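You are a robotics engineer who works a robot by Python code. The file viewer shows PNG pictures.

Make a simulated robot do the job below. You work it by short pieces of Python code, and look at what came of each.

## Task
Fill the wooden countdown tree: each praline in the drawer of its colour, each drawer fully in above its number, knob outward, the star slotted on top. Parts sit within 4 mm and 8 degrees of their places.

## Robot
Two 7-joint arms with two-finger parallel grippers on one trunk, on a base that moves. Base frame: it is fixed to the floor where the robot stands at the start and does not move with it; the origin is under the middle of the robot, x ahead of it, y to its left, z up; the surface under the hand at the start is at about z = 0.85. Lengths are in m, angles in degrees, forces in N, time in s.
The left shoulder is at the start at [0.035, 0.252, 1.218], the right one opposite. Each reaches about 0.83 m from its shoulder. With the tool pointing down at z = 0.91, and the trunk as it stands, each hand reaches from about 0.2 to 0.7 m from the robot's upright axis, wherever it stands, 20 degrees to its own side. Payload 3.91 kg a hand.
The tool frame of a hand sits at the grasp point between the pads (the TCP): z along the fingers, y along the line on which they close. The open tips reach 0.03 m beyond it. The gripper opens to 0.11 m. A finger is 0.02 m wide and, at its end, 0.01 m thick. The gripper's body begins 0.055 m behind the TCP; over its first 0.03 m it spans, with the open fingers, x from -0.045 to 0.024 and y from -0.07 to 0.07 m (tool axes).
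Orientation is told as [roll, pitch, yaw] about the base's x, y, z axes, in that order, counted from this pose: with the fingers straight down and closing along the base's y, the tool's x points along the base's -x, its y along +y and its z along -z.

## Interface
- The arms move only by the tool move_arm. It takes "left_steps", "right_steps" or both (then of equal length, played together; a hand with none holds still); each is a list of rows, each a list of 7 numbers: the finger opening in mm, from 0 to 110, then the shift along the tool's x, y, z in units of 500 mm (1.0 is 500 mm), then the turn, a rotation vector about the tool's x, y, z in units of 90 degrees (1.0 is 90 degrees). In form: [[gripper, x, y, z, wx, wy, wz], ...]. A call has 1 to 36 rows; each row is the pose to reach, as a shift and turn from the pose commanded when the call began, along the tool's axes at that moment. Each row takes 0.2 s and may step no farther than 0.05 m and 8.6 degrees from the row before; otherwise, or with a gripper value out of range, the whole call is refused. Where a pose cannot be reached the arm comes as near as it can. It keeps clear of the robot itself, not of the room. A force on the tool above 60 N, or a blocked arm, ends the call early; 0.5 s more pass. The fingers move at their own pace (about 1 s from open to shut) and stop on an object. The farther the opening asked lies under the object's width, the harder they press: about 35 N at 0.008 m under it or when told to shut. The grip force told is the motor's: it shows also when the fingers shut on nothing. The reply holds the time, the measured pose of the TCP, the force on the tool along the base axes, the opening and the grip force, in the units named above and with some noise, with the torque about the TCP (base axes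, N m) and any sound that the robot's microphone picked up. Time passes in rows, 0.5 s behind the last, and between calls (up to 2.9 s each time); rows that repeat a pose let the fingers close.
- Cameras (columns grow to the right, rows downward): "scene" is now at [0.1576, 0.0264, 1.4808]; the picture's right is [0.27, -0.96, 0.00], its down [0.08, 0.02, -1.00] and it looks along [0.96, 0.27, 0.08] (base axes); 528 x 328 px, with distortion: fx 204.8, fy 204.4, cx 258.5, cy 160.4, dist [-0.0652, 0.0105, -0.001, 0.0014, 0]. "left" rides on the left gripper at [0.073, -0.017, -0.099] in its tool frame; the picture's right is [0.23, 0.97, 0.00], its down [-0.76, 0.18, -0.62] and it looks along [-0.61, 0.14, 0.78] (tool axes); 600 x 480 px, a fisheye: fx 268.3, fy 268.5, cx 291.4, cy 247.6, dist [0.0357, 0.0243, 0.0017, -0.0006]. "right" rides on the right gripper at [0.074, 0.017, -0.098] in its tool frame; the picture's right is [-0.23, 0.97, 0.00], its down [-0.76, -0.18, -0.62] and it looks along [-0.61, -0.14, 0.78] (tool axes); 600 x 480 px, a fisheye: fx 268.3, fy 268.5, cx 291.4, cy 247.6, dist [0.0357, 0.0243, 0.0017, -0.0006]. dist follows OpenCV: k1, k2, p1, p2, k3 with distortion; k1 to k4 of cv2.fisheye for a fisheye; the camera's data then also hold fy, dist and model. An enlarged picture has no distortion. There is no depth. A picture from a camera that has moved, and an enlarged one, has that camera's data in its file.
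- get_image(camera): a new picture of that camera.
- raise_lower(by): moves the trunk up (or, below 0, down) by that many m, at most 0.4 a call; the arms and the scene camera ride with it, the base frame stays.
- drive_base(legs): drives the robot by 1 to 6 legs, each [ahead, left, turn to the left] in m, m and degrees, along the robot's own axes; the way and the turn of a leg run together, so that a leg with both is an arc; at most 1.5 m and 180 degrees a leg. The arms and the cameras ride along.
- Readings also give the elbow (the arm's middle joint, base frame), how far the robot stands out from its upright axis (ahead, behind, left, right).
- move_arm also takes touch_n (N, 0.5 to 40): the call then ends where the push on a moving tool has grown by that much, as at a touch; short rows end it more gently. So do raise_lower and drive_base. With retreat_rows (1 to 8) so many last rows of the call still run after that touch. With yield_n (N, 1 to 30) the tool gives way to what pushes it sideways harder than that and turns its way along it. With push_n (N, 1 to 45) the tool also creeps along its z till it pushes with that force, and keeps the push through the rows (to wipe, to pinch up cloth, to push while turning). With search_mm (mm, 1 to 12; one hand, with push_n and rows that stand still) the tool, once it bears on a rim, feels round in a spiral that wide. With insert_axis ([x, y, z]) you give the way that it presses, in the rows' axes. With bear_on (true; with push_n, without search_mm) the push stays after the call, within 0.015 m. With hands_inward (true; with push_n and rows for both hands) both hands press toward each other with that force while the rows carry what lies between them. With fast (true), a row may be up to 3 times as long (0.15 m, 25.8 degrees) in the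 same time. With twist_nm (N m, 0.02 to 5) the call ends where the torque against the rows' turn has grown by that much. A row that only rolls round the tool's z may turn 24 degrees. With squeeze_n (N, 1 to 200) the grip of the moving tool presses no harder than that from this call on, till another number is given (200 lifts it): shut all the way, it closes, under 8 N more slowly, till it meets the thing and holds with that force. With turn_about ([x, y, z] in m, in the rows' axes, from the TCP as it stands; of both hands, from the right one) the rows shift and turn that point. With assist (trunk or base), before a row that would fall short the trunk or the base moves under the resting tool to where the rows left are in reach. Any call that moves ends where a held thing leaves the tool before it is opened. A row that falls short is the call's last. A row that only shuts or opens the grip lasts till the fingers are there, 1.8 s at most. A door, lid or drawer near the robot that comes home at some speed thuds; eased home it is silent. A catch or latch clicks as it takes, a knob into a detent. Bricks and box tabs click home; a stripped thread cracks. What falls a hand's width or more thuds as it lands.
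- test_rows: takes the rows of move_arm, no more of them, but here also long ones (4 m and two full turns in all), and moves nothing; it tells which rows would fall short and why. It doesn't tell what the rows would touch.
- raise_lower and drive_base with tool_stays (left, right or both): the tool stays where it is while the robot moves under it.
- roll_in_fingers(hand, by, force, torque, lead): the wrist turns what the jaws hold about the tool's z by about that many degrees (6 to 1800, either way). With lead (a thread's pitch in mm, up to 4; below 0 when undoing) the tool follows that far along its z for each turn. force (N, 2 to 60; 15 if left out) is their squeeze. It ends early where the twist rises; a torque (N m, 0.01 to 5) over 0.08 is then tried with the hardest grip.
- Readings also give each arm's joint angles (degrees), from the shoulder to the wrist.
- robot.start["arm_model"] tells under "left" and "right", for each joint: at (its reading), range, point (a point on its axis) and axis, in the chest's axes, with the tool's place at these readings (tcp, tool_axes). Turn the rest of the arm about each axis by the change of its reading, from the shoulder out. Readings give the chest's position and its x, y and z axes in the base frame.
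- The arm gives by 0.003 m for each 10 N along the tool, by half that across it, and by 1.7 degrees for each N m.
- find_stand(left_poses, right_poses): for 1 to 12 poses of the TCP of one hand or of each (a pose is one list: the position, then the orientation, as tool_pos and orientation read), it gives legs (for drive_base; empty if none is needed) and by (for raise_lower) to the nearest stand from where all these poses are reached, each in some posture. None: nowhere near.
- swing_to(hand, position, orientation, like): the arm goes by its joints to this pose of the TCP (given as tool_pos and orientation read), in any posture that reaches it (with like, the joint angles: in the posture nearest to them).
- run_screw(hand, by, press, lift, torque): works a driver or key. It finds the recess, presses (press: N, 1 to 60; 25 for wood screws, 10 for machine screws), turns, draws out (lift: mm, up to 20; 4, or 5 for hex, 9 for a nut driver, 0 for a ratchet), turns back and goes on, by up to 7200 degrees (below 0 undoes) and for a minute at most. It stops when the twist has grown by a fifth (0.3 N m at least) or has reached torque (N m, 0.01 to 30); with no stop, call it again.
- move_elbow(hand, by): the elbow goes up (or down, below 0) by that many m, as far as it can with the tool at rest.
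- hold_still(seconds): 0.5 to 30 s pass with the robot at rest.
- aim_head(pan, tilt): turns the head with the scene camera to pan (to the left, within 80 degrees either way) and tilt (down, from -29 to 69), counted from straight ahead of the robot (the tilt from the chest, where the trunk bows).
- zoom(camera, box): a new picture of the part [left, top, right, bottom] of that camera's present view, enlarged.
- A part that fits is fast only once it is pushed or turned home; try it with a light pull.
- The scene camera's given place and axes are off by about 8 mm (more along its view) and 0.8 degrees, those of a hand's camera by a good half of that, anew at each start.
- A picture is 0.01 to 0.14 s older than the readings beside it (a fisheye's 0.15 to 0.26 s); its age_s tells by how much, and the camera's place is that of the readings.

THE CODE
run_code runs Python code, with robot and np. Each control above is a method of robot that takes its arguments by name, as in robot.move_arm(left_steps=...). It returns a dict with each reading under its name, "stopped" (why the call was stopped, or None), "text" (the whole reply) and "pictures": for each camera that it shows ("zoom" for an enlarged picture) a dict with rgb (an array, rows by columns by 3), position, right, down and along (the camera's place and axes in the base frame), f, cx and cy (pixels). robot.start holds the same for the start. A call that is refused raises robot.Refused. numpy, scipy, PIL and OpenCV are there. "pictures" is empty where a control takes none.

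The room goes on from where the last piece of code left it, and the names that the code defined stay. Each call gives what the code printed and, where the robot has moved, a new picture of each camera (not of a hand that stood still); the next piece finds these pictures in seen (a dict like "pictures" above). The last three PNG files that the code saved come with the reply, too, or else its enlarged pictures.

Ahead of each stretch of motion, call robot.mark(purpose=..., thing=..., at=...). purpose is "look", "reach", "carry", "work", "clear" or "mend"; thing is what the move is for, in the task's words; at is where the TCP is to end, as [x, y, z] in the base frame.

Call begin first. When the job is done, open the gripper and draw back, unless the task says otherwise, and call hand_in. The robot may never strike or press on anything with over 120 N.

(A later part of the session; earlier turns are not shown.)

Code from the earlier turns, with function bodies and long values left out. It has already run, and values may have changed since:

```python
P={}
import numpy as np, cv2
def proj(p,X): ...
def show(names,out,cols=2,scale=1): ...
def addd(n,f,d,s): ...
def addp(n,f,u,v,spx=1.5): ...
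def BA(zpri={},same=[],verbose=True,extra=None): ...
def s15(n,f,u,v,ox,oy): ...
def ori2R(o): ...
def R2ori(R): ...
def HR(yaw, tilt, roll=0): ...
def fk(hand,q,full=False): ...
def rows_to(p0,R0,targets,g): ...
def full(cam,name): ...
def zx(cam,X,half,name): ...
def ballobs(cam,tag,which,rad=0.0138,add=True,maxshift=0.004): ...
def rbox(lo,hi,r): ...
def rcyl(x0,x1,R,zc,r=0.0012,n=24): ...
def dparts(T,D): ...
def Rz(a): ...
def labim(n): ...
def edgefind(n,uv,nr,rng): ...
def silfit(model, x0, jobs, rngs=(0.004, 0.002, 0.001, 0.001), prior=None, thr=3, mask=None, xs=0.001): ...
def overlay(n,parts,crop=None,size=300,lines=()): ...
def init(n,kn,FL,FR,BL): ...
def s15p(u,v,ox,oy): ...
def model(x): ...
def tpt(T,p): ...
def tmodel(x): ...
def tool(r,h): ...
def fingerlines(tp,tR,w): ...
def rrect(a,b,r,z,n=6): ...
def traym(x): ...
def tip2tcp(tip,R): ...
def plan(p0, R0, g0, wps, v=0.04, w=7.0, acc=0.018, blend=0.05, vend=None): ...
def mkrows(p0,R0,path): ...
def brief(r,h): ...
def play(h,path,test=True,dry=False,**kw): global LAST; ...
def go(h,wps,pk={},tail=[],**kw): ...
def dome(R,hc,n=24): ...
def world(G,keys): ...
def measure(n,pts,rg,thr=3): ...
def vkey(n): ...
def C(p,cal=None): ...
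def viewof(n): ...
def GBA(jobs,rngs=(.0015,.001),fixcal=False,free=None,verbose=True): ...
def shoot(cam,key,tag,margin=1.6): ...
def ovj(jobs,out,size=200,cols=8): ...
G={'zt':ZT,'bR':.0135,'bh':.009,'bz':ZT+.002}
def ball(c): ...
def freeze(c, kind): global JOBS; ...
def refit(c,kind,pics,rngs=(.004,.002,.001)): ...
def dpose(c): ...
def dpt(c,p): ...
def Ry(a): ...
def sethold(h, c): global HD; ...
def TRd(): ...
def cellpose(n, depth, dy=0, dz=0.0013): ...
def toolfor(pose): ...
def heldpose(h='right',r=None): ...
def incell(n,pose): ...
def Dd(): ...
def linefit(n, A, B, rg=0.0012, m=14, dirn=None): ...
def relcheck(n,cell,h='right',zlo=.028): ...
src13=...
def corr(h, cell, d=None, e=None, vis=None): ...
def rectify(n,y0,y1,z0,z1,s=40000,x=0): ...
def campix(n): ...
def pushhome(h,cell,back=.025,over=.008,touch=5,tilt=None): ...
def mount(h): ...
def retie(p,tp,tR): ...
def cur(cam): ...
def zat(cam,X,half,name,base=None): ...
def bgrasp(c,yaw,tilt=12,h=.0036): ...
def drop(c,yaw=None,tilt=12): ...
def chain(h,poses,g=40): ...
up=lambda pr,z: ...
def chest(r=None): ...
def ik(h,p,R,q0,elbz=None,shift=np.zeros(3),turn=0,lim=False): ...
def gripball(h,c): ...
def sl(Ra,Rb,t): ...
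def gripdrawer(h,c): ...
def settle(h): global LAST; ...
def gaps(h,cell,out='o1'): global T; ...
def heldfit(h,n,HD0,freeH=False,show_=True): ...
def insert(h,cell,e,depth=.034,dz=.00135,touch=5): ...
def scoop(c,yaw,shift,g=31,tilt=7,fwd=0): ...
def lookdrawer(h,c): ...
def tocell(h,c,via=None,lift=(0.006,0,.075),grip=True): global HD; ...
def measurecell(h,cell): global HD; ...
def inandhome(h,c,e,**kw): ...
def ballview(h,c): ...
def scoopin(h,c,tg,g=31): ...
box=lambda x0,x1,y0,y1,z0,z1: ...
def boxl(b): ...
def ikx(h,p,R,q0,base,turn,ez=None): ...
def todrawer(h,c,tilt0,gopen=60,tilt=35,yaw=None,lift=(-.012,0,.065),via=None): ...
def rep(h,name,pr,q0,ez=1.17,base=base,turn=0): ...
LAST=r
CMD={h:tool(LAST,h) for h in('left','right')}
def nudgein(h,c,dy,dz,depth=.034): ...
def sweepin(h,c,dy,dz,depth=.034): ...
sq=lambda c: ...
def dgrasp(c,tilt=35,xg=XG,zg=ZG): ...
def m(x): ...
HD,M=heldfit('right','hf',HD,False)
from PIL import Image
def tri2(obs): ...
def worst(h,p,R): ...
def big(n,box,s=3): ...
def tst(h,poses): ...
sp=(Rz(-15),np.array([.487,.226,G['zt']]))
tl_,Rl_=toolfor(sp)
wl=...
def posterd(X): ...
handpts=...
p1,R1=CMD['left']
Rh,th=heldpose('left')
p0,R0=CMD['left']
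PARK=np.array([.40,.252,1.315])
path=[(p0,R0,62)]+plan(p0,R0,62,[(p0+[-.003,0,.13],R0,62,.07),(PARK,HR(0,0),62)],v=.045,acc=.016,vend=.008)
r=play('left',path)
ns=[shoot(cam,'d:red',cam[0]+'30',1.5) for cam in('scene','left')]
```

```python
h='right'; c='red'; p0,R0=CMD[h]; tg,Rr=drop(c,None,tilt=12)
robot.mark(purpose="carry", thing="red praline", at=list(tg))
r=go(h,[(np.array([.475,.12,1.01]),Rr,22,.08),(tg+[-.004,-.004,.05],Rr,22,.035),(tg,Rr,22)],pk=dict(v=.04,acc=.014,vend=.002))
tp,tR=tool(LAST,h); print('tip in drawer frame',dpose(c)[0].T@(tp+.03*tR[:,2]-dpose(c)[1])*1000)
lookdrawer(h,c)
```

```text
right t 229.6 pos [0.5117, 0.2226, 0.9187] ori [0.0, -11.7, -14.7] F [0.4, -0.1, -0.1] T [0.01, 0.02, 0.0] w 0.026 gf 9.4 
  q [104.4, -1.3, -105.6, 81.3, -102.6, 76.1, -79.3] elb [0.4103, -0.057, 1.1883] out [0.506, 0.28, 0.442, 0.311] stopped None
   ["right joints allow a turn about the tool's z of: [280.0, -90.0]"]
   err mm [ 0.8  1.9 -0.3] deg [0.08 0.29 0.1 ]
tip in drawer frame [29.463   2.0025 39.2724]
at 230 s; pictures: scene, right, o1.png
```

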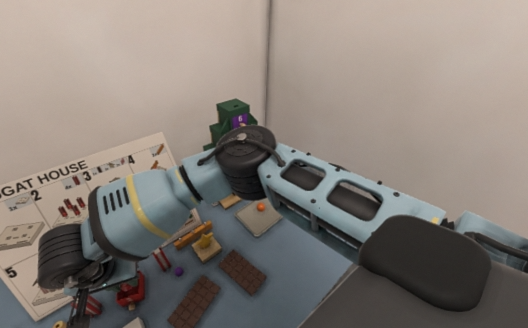

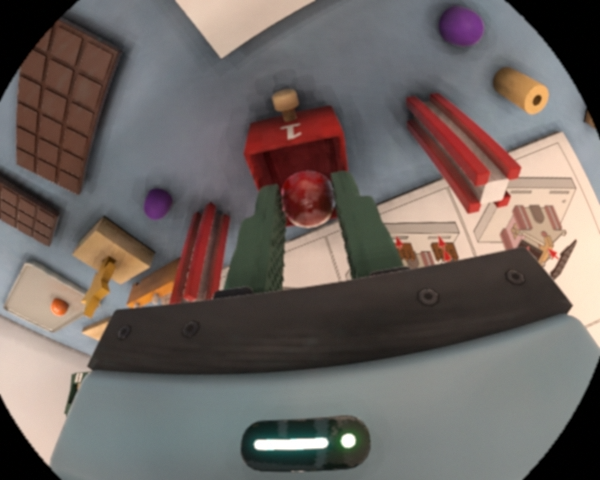

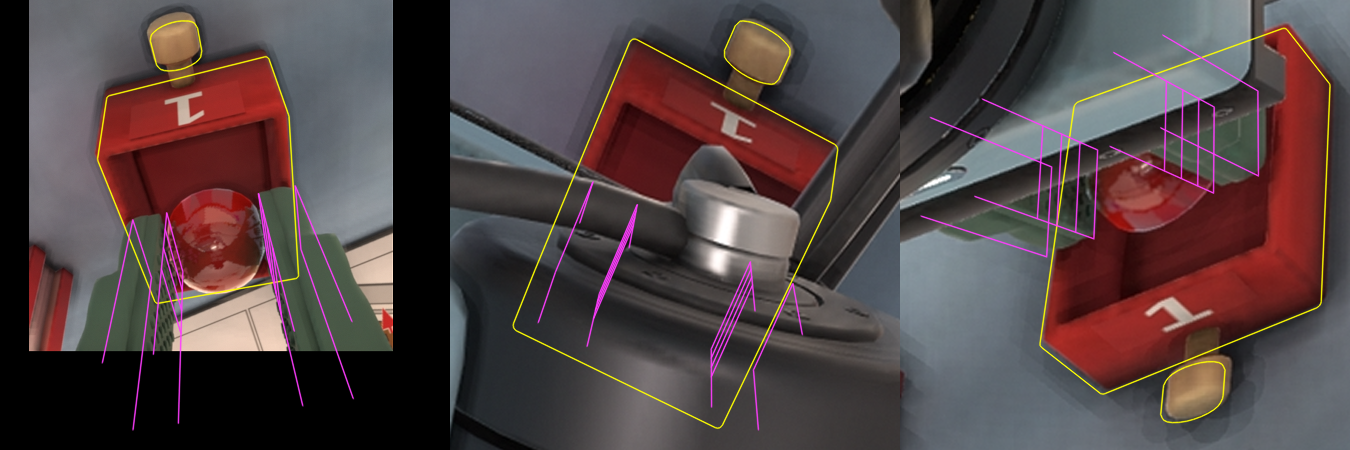

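```python
n=shoot('right','d:red','r31',1.4); refit('red','d',[n],rngs=(.003,.0015,.001))
tp,tR=tool(LAST,h); print('tip in drawer frame',dpose(c)[0].T@(tp+.03*tR[:,2]-dpose(c)[1])*1000)
show([overlay(n,list(world(G,['d:red','k:red']).values()),1.3,500)],'o2',cols=1)
assert abs((dpose(c)[0].T@(tp+.03*tR[:,2]-dpose(c)[1]))[1])<.004
g2,Rg=dgrasp(c,35); off=(tp-CMD[h][0])*[1,1,0]; g2=g2-.6*off
path=[(tg,Rr,62)]+plan(tg,Rr,62,[(g2,Rg,62)],v=.03,w=7,acc=.016,vend=.003)
robot.mark(purpose="reach", thing="red drawer", at=list(g2))
r=play(h,path); 
tp,tR=tool(LAST,h); print('tip in drawer frame',dpose(c)[0].T@(tp+.03*tR[:,2]-dpose(c)[1])*1000)
lookdrawer(h,c)
```

```text
red moved by [-2.1  0.2  0.2] -> [ 0.4865  0.2269 -0.0146] med 0.18
tip in drawer frame [31.5398  2.2174 39.2724]
right t 231.7 pos [0.4777, 0.2279, 0.8923] ori [0.4, -34.7, -14.8] F [-0.8, -0.1, 0.0] T [0.0, 0.04, 0.01] w 0.0621 gf 0.1 
  q [105.1, -8.6, -117.1, 92.2, -124.5, 81.7, -53.6] elb [0.4009, -0.0202, 1.1907] out [0.472, 0.28, 0.442, 0.315] stopped None
   ["right joints allow a turn about the tool's z of: [250.0, -90.0]"]
   err mm [-1.4  0.3  1.7] deg [0.39 0.21 0.06]
tip in drawer frame [ 8.2986 -1.0769 17.5854]
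at 232 s; pictures: scene, right, o2.png, o1.png
```

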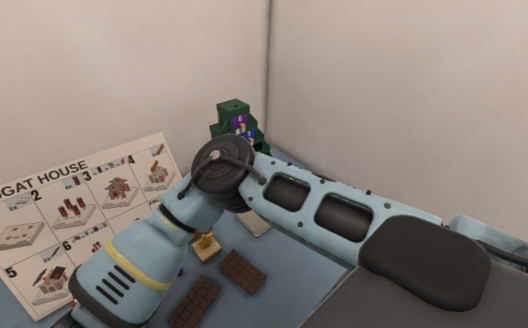

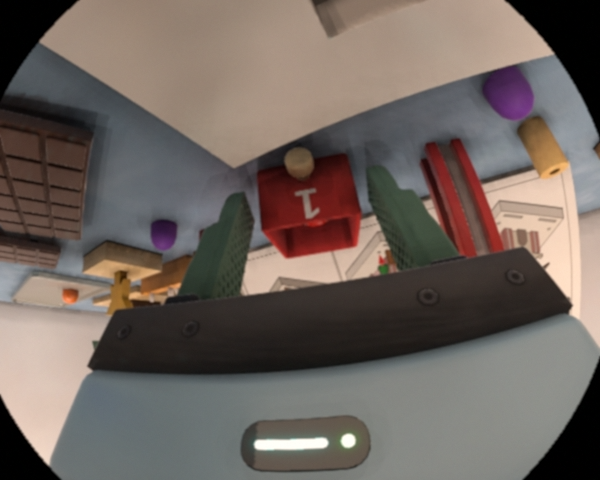

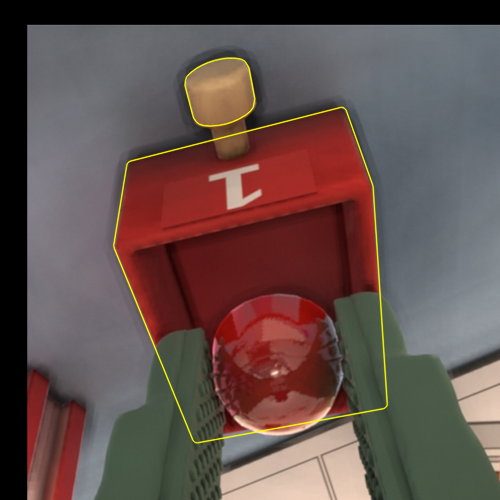

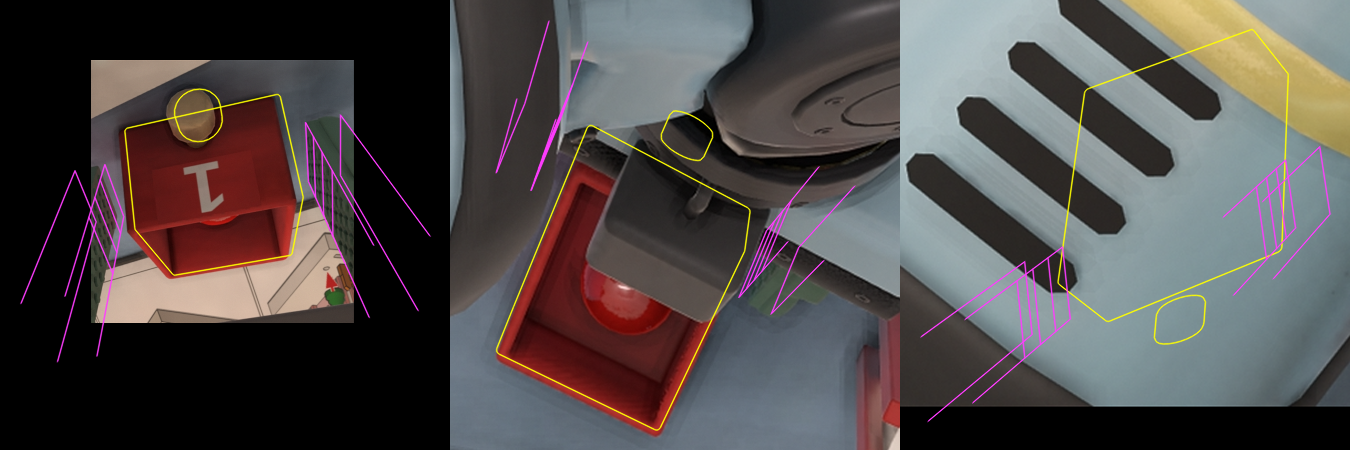

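```python
n=shoot('right','d:red','r32',1.4)
W0=world(G,['d:red','k:red']); D=Dd(); R_,t_=dpose('red')
def m(x):
    b,k=dparts((R_@Rz(x[3]*1000),t_+R_@x[:3]),D); return {'b':b,'k':k}
x,e_=silfit(m,np.zeros(4),[(n,'b'),(n,'k')],rngs=(.004,.002,.001),prior=lambda x:np.array([x[2]/.003*.35]))
print('shift in drawer frame',x*1000,e_)
tp,tR=P[n]['tool']; print(tp,tool(LAST,h)[0])
print('tip in drawer',(R_@Rz(x[3]*1000)).T@(tp+.03*tR[:,2]-t_-R_@x[:3])*1000, R2ori(tR))
show([overlay(n,list(m(x).values()),1.5,600,lines=fingerlines(tp,tR,.062))],'o1',cols=1)
```

```text
shift in drawer frame [-2.0589 -2.0011  1.2937 -0.1559] 0.2030979581723489
[0.4777 0.2279 0.8923] [0.4777 0.2279 0.8923]
tip in drawer [10.3549  0.9524 16.2916] [  0.4 -34.7 -14.8]
at 232 s; pictures: o1.png
```

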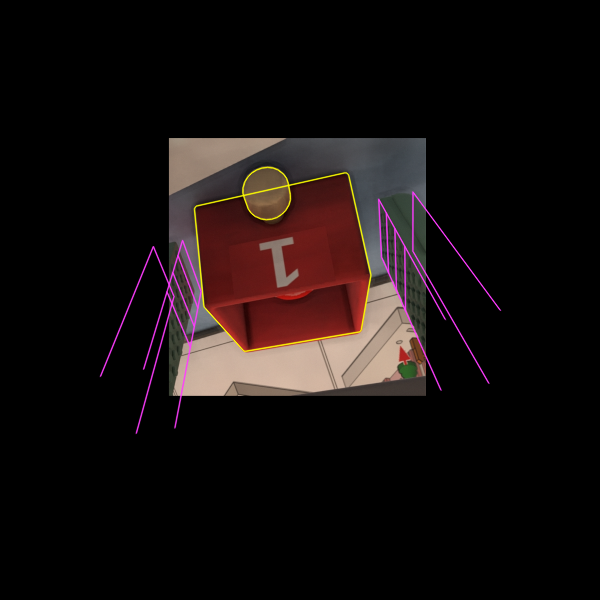

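```python
tn=t_+R_@x[:3]; G['dxred'],G['dyred']=tn[0],tn[1]; G['dared']+=x[3]; dzc=x[2]
p0,R0=CMD[h]; CMD[h]=(p0,R0)
gripdrawer(h,'red'); HD=(HD[0],HD[1]+HD[0]@[0,0,dzc])
Rh,th=heldpose(h); zx(h,Rh@[.01,0,.022]+th,80,'hf'); HD,M=heldfit(h,'hf',HD,False)
e=tocell(h,'red',lift=(-.006,0,.14),grip=False)
```

```text
right t 233.0 pos [0.4777, 0.2279, 0.8911] ori [0.3, -35.0, -14.8] F [-0.1, 0.1, -0.4] T [-0.02, 0.04, 0.02] w 0.0496 gf 20.3 
  q [105.1, -8.8, -117.3, 92.1, -124.8, 81.9, -53.4] elb [0.4017, -0.0174, 1.1838] out [0.471, 0.28, 0.442, 0.315] stopped None
   ["right joints allow a turn about the tool's z of: [250.0, -90.0]"]
   err mm [-1.4  0.3  0.5] deg [ 0.24 -0.06  0.  ]
drawer in tool [ 0.018  -0.0009  0.0375] off-square deg [-0.1607  0.2457]
held fit: shift mm [ 1.62 -0.91 -0.76] turn deg [-0.12 -0.15  0.18] dH -0.0 med 0.11
right t 237.8 pos [0.5596, -0.2421, 1.0478] ori [0.2, -34.7, 2.7] F [0.9, 0.1, -1.3] T [0.04, 0.01, 0.01] w 0.0496 gf 20.6 
  q [131.6, 73.3, -121.3, 112.6, -109.7, 52.9, -136.2] elb [0.1917, -0.4093, 1.2528] out [0.546, 0.28, 0.442, 0.636] stopped None
   ["right joints allow a turn about the tool's z of: [310.0, -40.0]"]
   err mm [ 0.9 -0.5 -0.4] deg [0.04 0.15 0.1 ]
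settled right [0.5597, -0.2419, 1.0477] [0.3, -34.5, 2.6] [1.0, 0.3, -0.9] err [ 1.  -0.3 -0.5]
held fit: shift mm [-0.44  0.01  0.18] turn deg [ 0.01 -0.    0.  ] dH -0.0 med 0.08
drawer {'L': 0.19, 'R': 0.04, 'top': -0.0} labels {'ly': -0.17, 'lz': -0.75}
model (array([-3.73, -0.22, -0.71]), array([0.14, 0.35, 0.06]))
at 238 s; pictures: scene, right, o1.png
```

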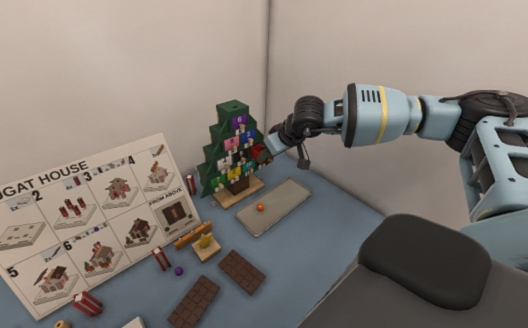

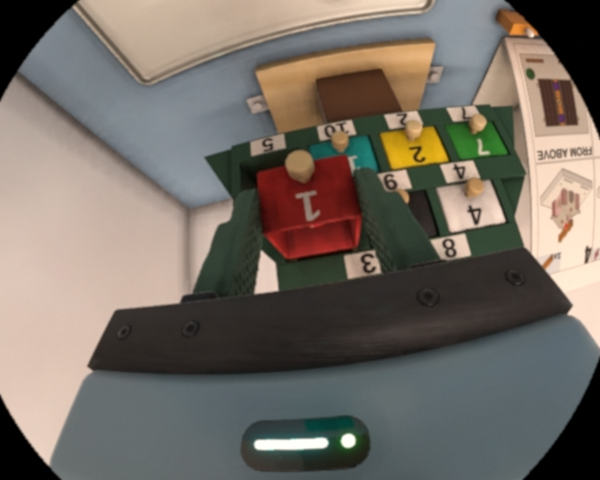

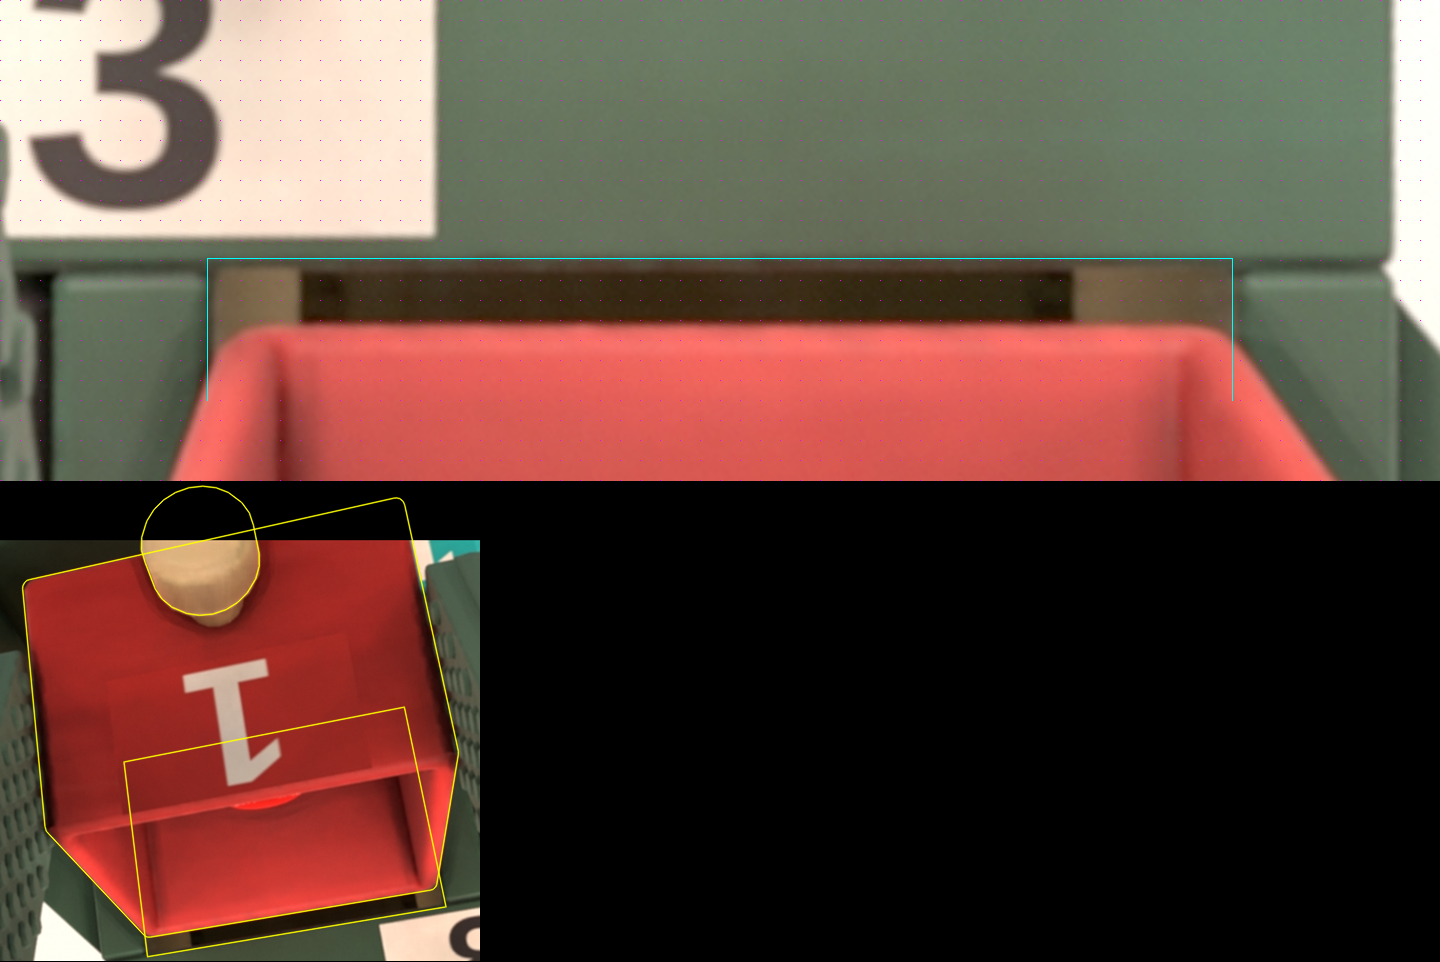

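```python
r=inandhome('right','red',e)
print(r['stopped'])
```

```text
seen dy,dz,yaw [0.17 0.75 0.  ]
total offset at rear [ 0.71 -0.07 -0.14] [0.11 0.36 0.06]
right t 239.7 pos [0.5625, -0.2408, 1.0471] ori [-0.1, -34.9, 2.8] F [-1.3, -0.5, -0.3] T [-0.01, 0.03, 0.04] w 0.0496 gf 20.4 
  q [131.1, 72.8, -121.0, 112.4, -110.5, 52.9, -135.6] elb [0.1951, -0.4047, 1.2563] out [0.548, 0.28, 0.442, 0.636] stopped stopped in row 5 (right hand): the force on the tool changed by as much as was asked; the commanded pose now lies on the row's line, as far along as the tool got
   ["right joints allow a turn about the tool's z of: [310.0, -40.0]", "stopped in row 5 (right hand): the force on the tool changed by as much as was asked; the commanded pose now lies on the row's line, as far along as the tool got"]
   err mm [-33.7  -1.4  -2. ] deg [-0.07  0.3   0.09]
(array([-0.6 ,  0.47, -0.85]), array([-0.19, -0.05,  0.03]))
Traceback (most recent call last):
  File "code127", line 1, in <module>
    r=inandhome('right','red',e)
  File "code61", line 5, in inandhome
    assert not r['stopped'] and incell(cell,heldpose(h))[0][0]>30
           ^^^^^^^^^^^^^^^^^^^^^^^^^^^^^^^^^^^^^^^^^^^^^^^^^^^^^^
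AssertionError
at 240 s; pictures: scene
```

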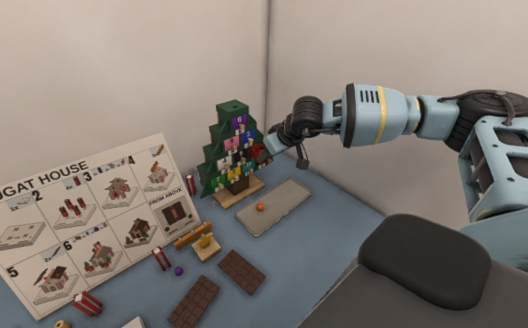

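```python
e=measurecell('right',1); print(CMD['right'][0],tool(LAST,'right')[0])
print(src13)
```

```text
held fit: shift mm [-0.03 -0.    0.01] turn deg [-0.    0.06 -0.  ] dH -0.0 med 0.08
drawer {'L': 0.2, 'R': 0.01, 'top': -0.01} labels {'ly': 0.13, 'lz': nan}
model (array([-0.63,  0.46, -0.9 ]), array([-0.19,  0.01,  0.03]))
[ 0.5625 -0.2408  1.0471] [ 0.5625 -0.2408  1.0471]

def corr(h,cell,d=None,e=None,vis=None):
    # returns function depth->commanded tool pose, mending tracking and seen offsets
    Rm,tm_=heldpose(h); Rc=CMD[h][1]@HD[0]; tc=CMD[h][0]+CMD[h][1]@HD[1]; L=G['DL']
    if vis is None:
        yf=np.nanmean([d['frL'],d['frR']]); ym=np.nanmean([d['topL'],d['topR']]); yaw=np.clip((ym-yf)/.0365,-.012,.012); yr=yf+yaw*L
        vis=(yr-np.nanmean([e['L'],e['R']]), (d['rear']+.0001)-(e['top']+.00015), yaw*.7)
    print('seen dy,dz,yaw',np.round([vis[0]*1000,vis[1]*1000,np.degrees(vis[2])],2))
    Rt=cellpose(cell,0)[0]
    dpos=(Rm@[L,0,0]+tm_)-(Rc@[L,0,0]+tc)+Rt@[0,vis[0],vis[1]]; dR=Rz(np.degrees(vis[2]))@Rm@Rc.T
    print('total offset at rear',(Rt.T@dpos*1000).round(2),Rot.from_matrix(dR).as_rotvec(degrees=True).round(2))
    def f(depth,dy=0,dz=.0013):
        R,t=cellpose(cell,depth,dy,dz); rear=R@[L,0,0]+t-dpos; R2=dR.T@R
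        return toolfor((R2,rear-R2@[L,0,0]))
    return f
at 240 s; pictures: o1.png
```

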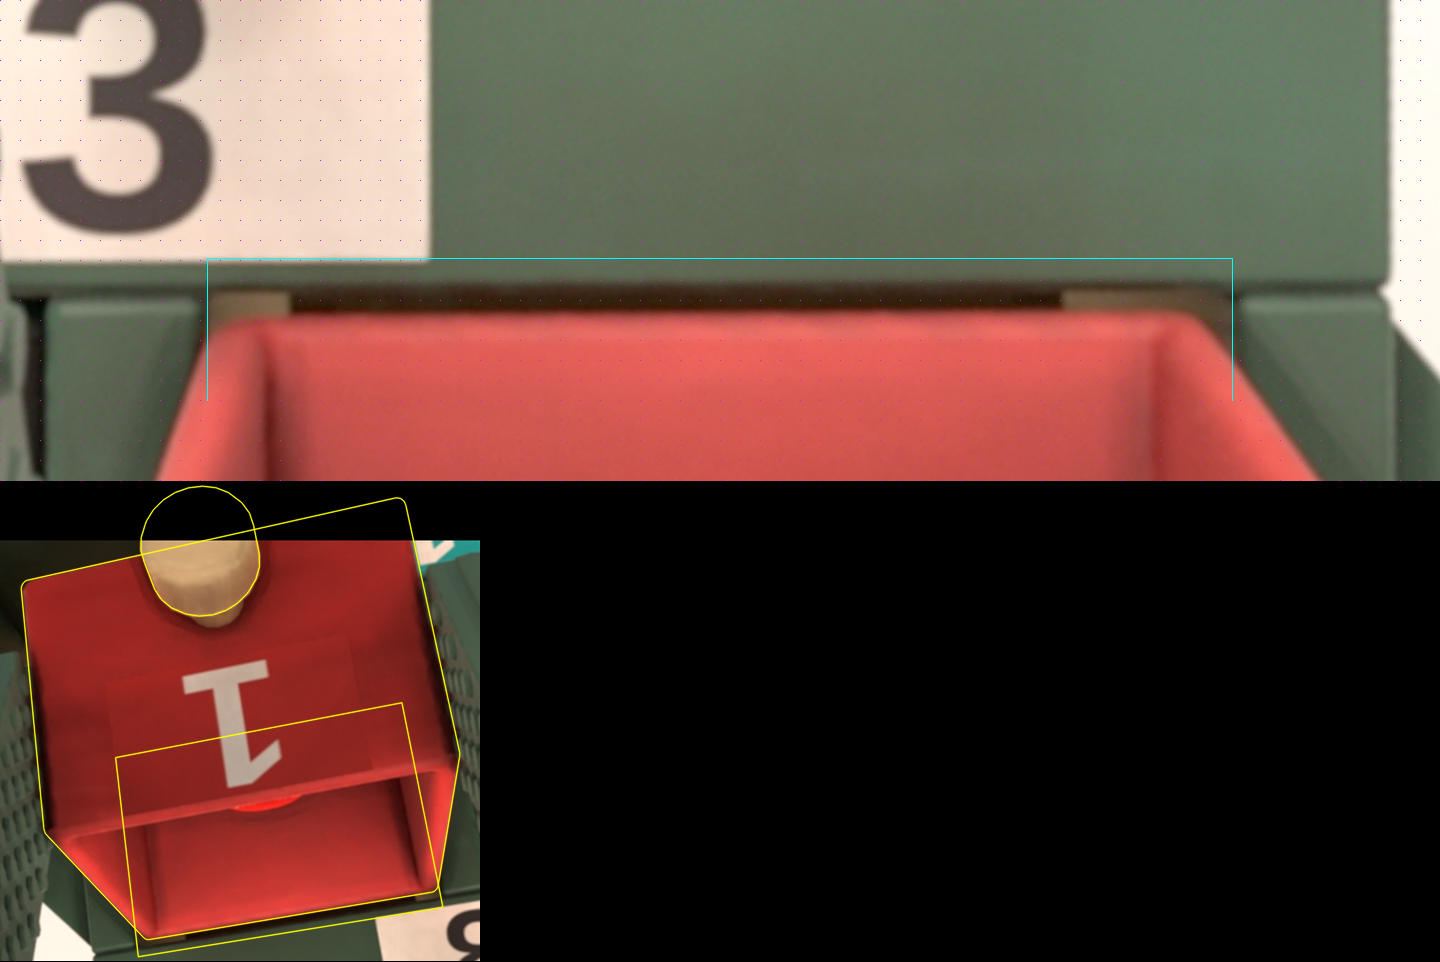

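```python
r=sweepin('right','red',-.0004,.0005)
print(r['stopped'])
```

```text
right t 242.4 pos [0.5969, -0.2394, 1.0497] ori [0.0, -35.0, 2.9] F [-0.9, 0.8, -0.5] T [-0.03, 0.01, -0.03] w 0.0496 gf 20.7 
  q [128.7, 67.3, -119.7, 104.8, -107.4, 50.7, -137.8] elb [0.2212, -0.3926, 1.2616] out [0.583, 0.28, 0.442, 0.623] stopped None
   ["right joints allow a turn about the tool's z of: [310.0, -30.0]"]
   err mm [-0.2  0.   2.1] deg [ 0.09 -0.1   0.16]
(array([33.87,  0.36,  1.81]), array([-0.11, -0.09,  0.18]))
right t 245.3 pos [0.5701, -0.2405, 1.046] ori [-0.1, -35.0, 2.9] F [0.5, -0.8, -0.3] T [0.01, -0.02, -0.01] w 0.0252 gf 0.1 
  q [129.2, 71.5, -119.5, 110.5, -110.2, 52.4, -136.0] elb [0.1999, -0.4003, 1.2537] out [0.557, 0.28, 0.442, 0.633] stopped None
   ["right joints allow a turn about the tool's z of: [310.0, -40.0]"]
   err mm [-1.8  0.2  1.4] deg [ 0.  -0.1  0.1]
right t 247.6 pos [0.6045, -0.2385, 1.0474] ori [-0.1, -35.0, 2.9] F [-1.2, -0.2, 0.3] T [-0.02, 0.01, 0.0] w 0.0252 gf 0.1 
  q [127.6, 65.8, -119.7, 102.8, -106.9, 49.6, -138.2] elb [0.2299, -0.388, 1.2634] out [0.591, 0.28, 0.442, 0.619] stopped stopped in row 9 (right hand): the force on the tool changed by as much as was asked; the commanded pose now lies on the row's line, as far along as the tool got
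   ["right joints allow a turn about the tool's z of: [310.0, -30.0]", "stopped in row 9 (right hand): the force on the tool changed by as much as was asked; the commanded pose now lies on the row's line, as far along as the tool got"]
   err mm [-8.4  0.1  2.8] deg [ 0.  -0.1  0.1]
finger corner past the face by mm 1.373678442882338
stopped in row 9 (right hand): the force on the tool changed by as much as was asked; the commanded pose now lies on the row's line, as far along as the tool got
at 248 s; pictures: scene, right
```

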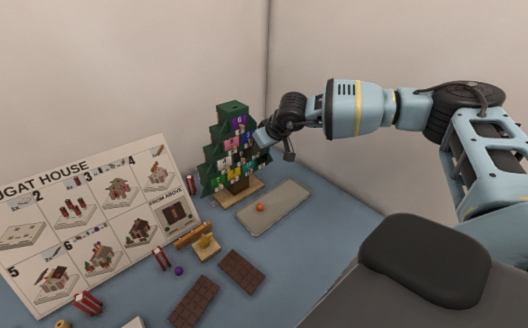

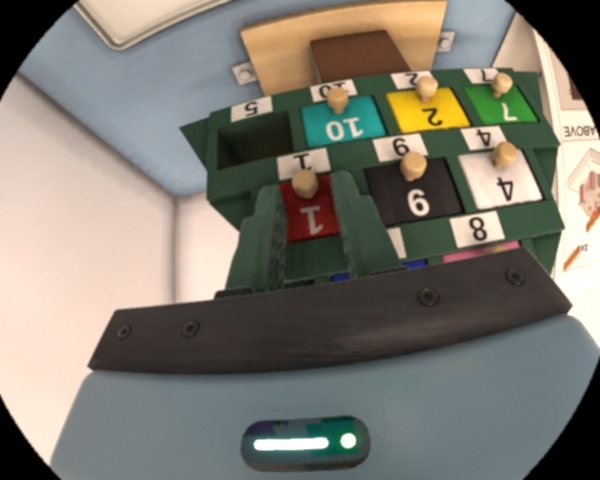

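```python
def armpts(h,r=None):
    r=r or LAST; cp,ca=chest(r); pp,RR,pts=fk(h,np.array(r[h+'_joint angles'])); return cp+pts@ca.T, cp+ca@pp, ca@RR
pts,pp,RR=armpts('right'); print(pts.round(3),pp,LAST['right_tool_pos'],LAST['right_elbow'])
zx('scene',pts[4]*.8+pts[5]*.2,130,'armz')
q=C('armz'); im=P['armz']['rgb'].copy(); s=3; im=cv2.resize(im,None,fx=s,fy=s,interpolation=cv2.INTER_CUBIC)
def circ(im,q,X,r,s,col=(255,255,0)):
    d=X-q['position']; d/=np.linalg.norm(d); a=np.cross(d,[0,0,1]); a/=np.linalg.norm(a); b=np.cross(d,a); t=np.linspace(0,2*np.pi,40)
    cv2.polylines(im,[(proj(q,X+r*(np.outer(np.cos(t),a)+np.outer(np.sin(t),b)))*s).astype(np.int32)],True,col,1,cv2.LINE_AA)
for t in np.linspace(0,1,7): circ(im,q,pts[3]*(1-t)+pts[5]*t,.05,s)
for t in (.3,.6): circ(im,q,pts[5]*(1-t)+pp*t,.04,s,(0,255,255))
Image.fromarray(im).save('v1.png')
zx('scene',[.66,-.2,1.03],60,'tree3')
show(['tree3','or1','or2','or3','r21_dorange','r22_dorange'],'v2',cols=3)
```

```text
[[ 0.075 -0.025  1.219]
 [ 0.075 -0.095  1.219]
 [ 0.113 -0.186  1.233]
 [ 0.229 -0.388  1.262]
 [ 0.326 -0.358  1.245]
 [ 0.495 -0.244  1.202]
 [ 0.527 -0.242  1.157]] [ 0.6042 -0.2385  1.0465] [0.6045, -0.2385, 1.0474] [0.2299, -0.388, 1.2634]
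at 248 s; pictures: v1.png, v2.png
```

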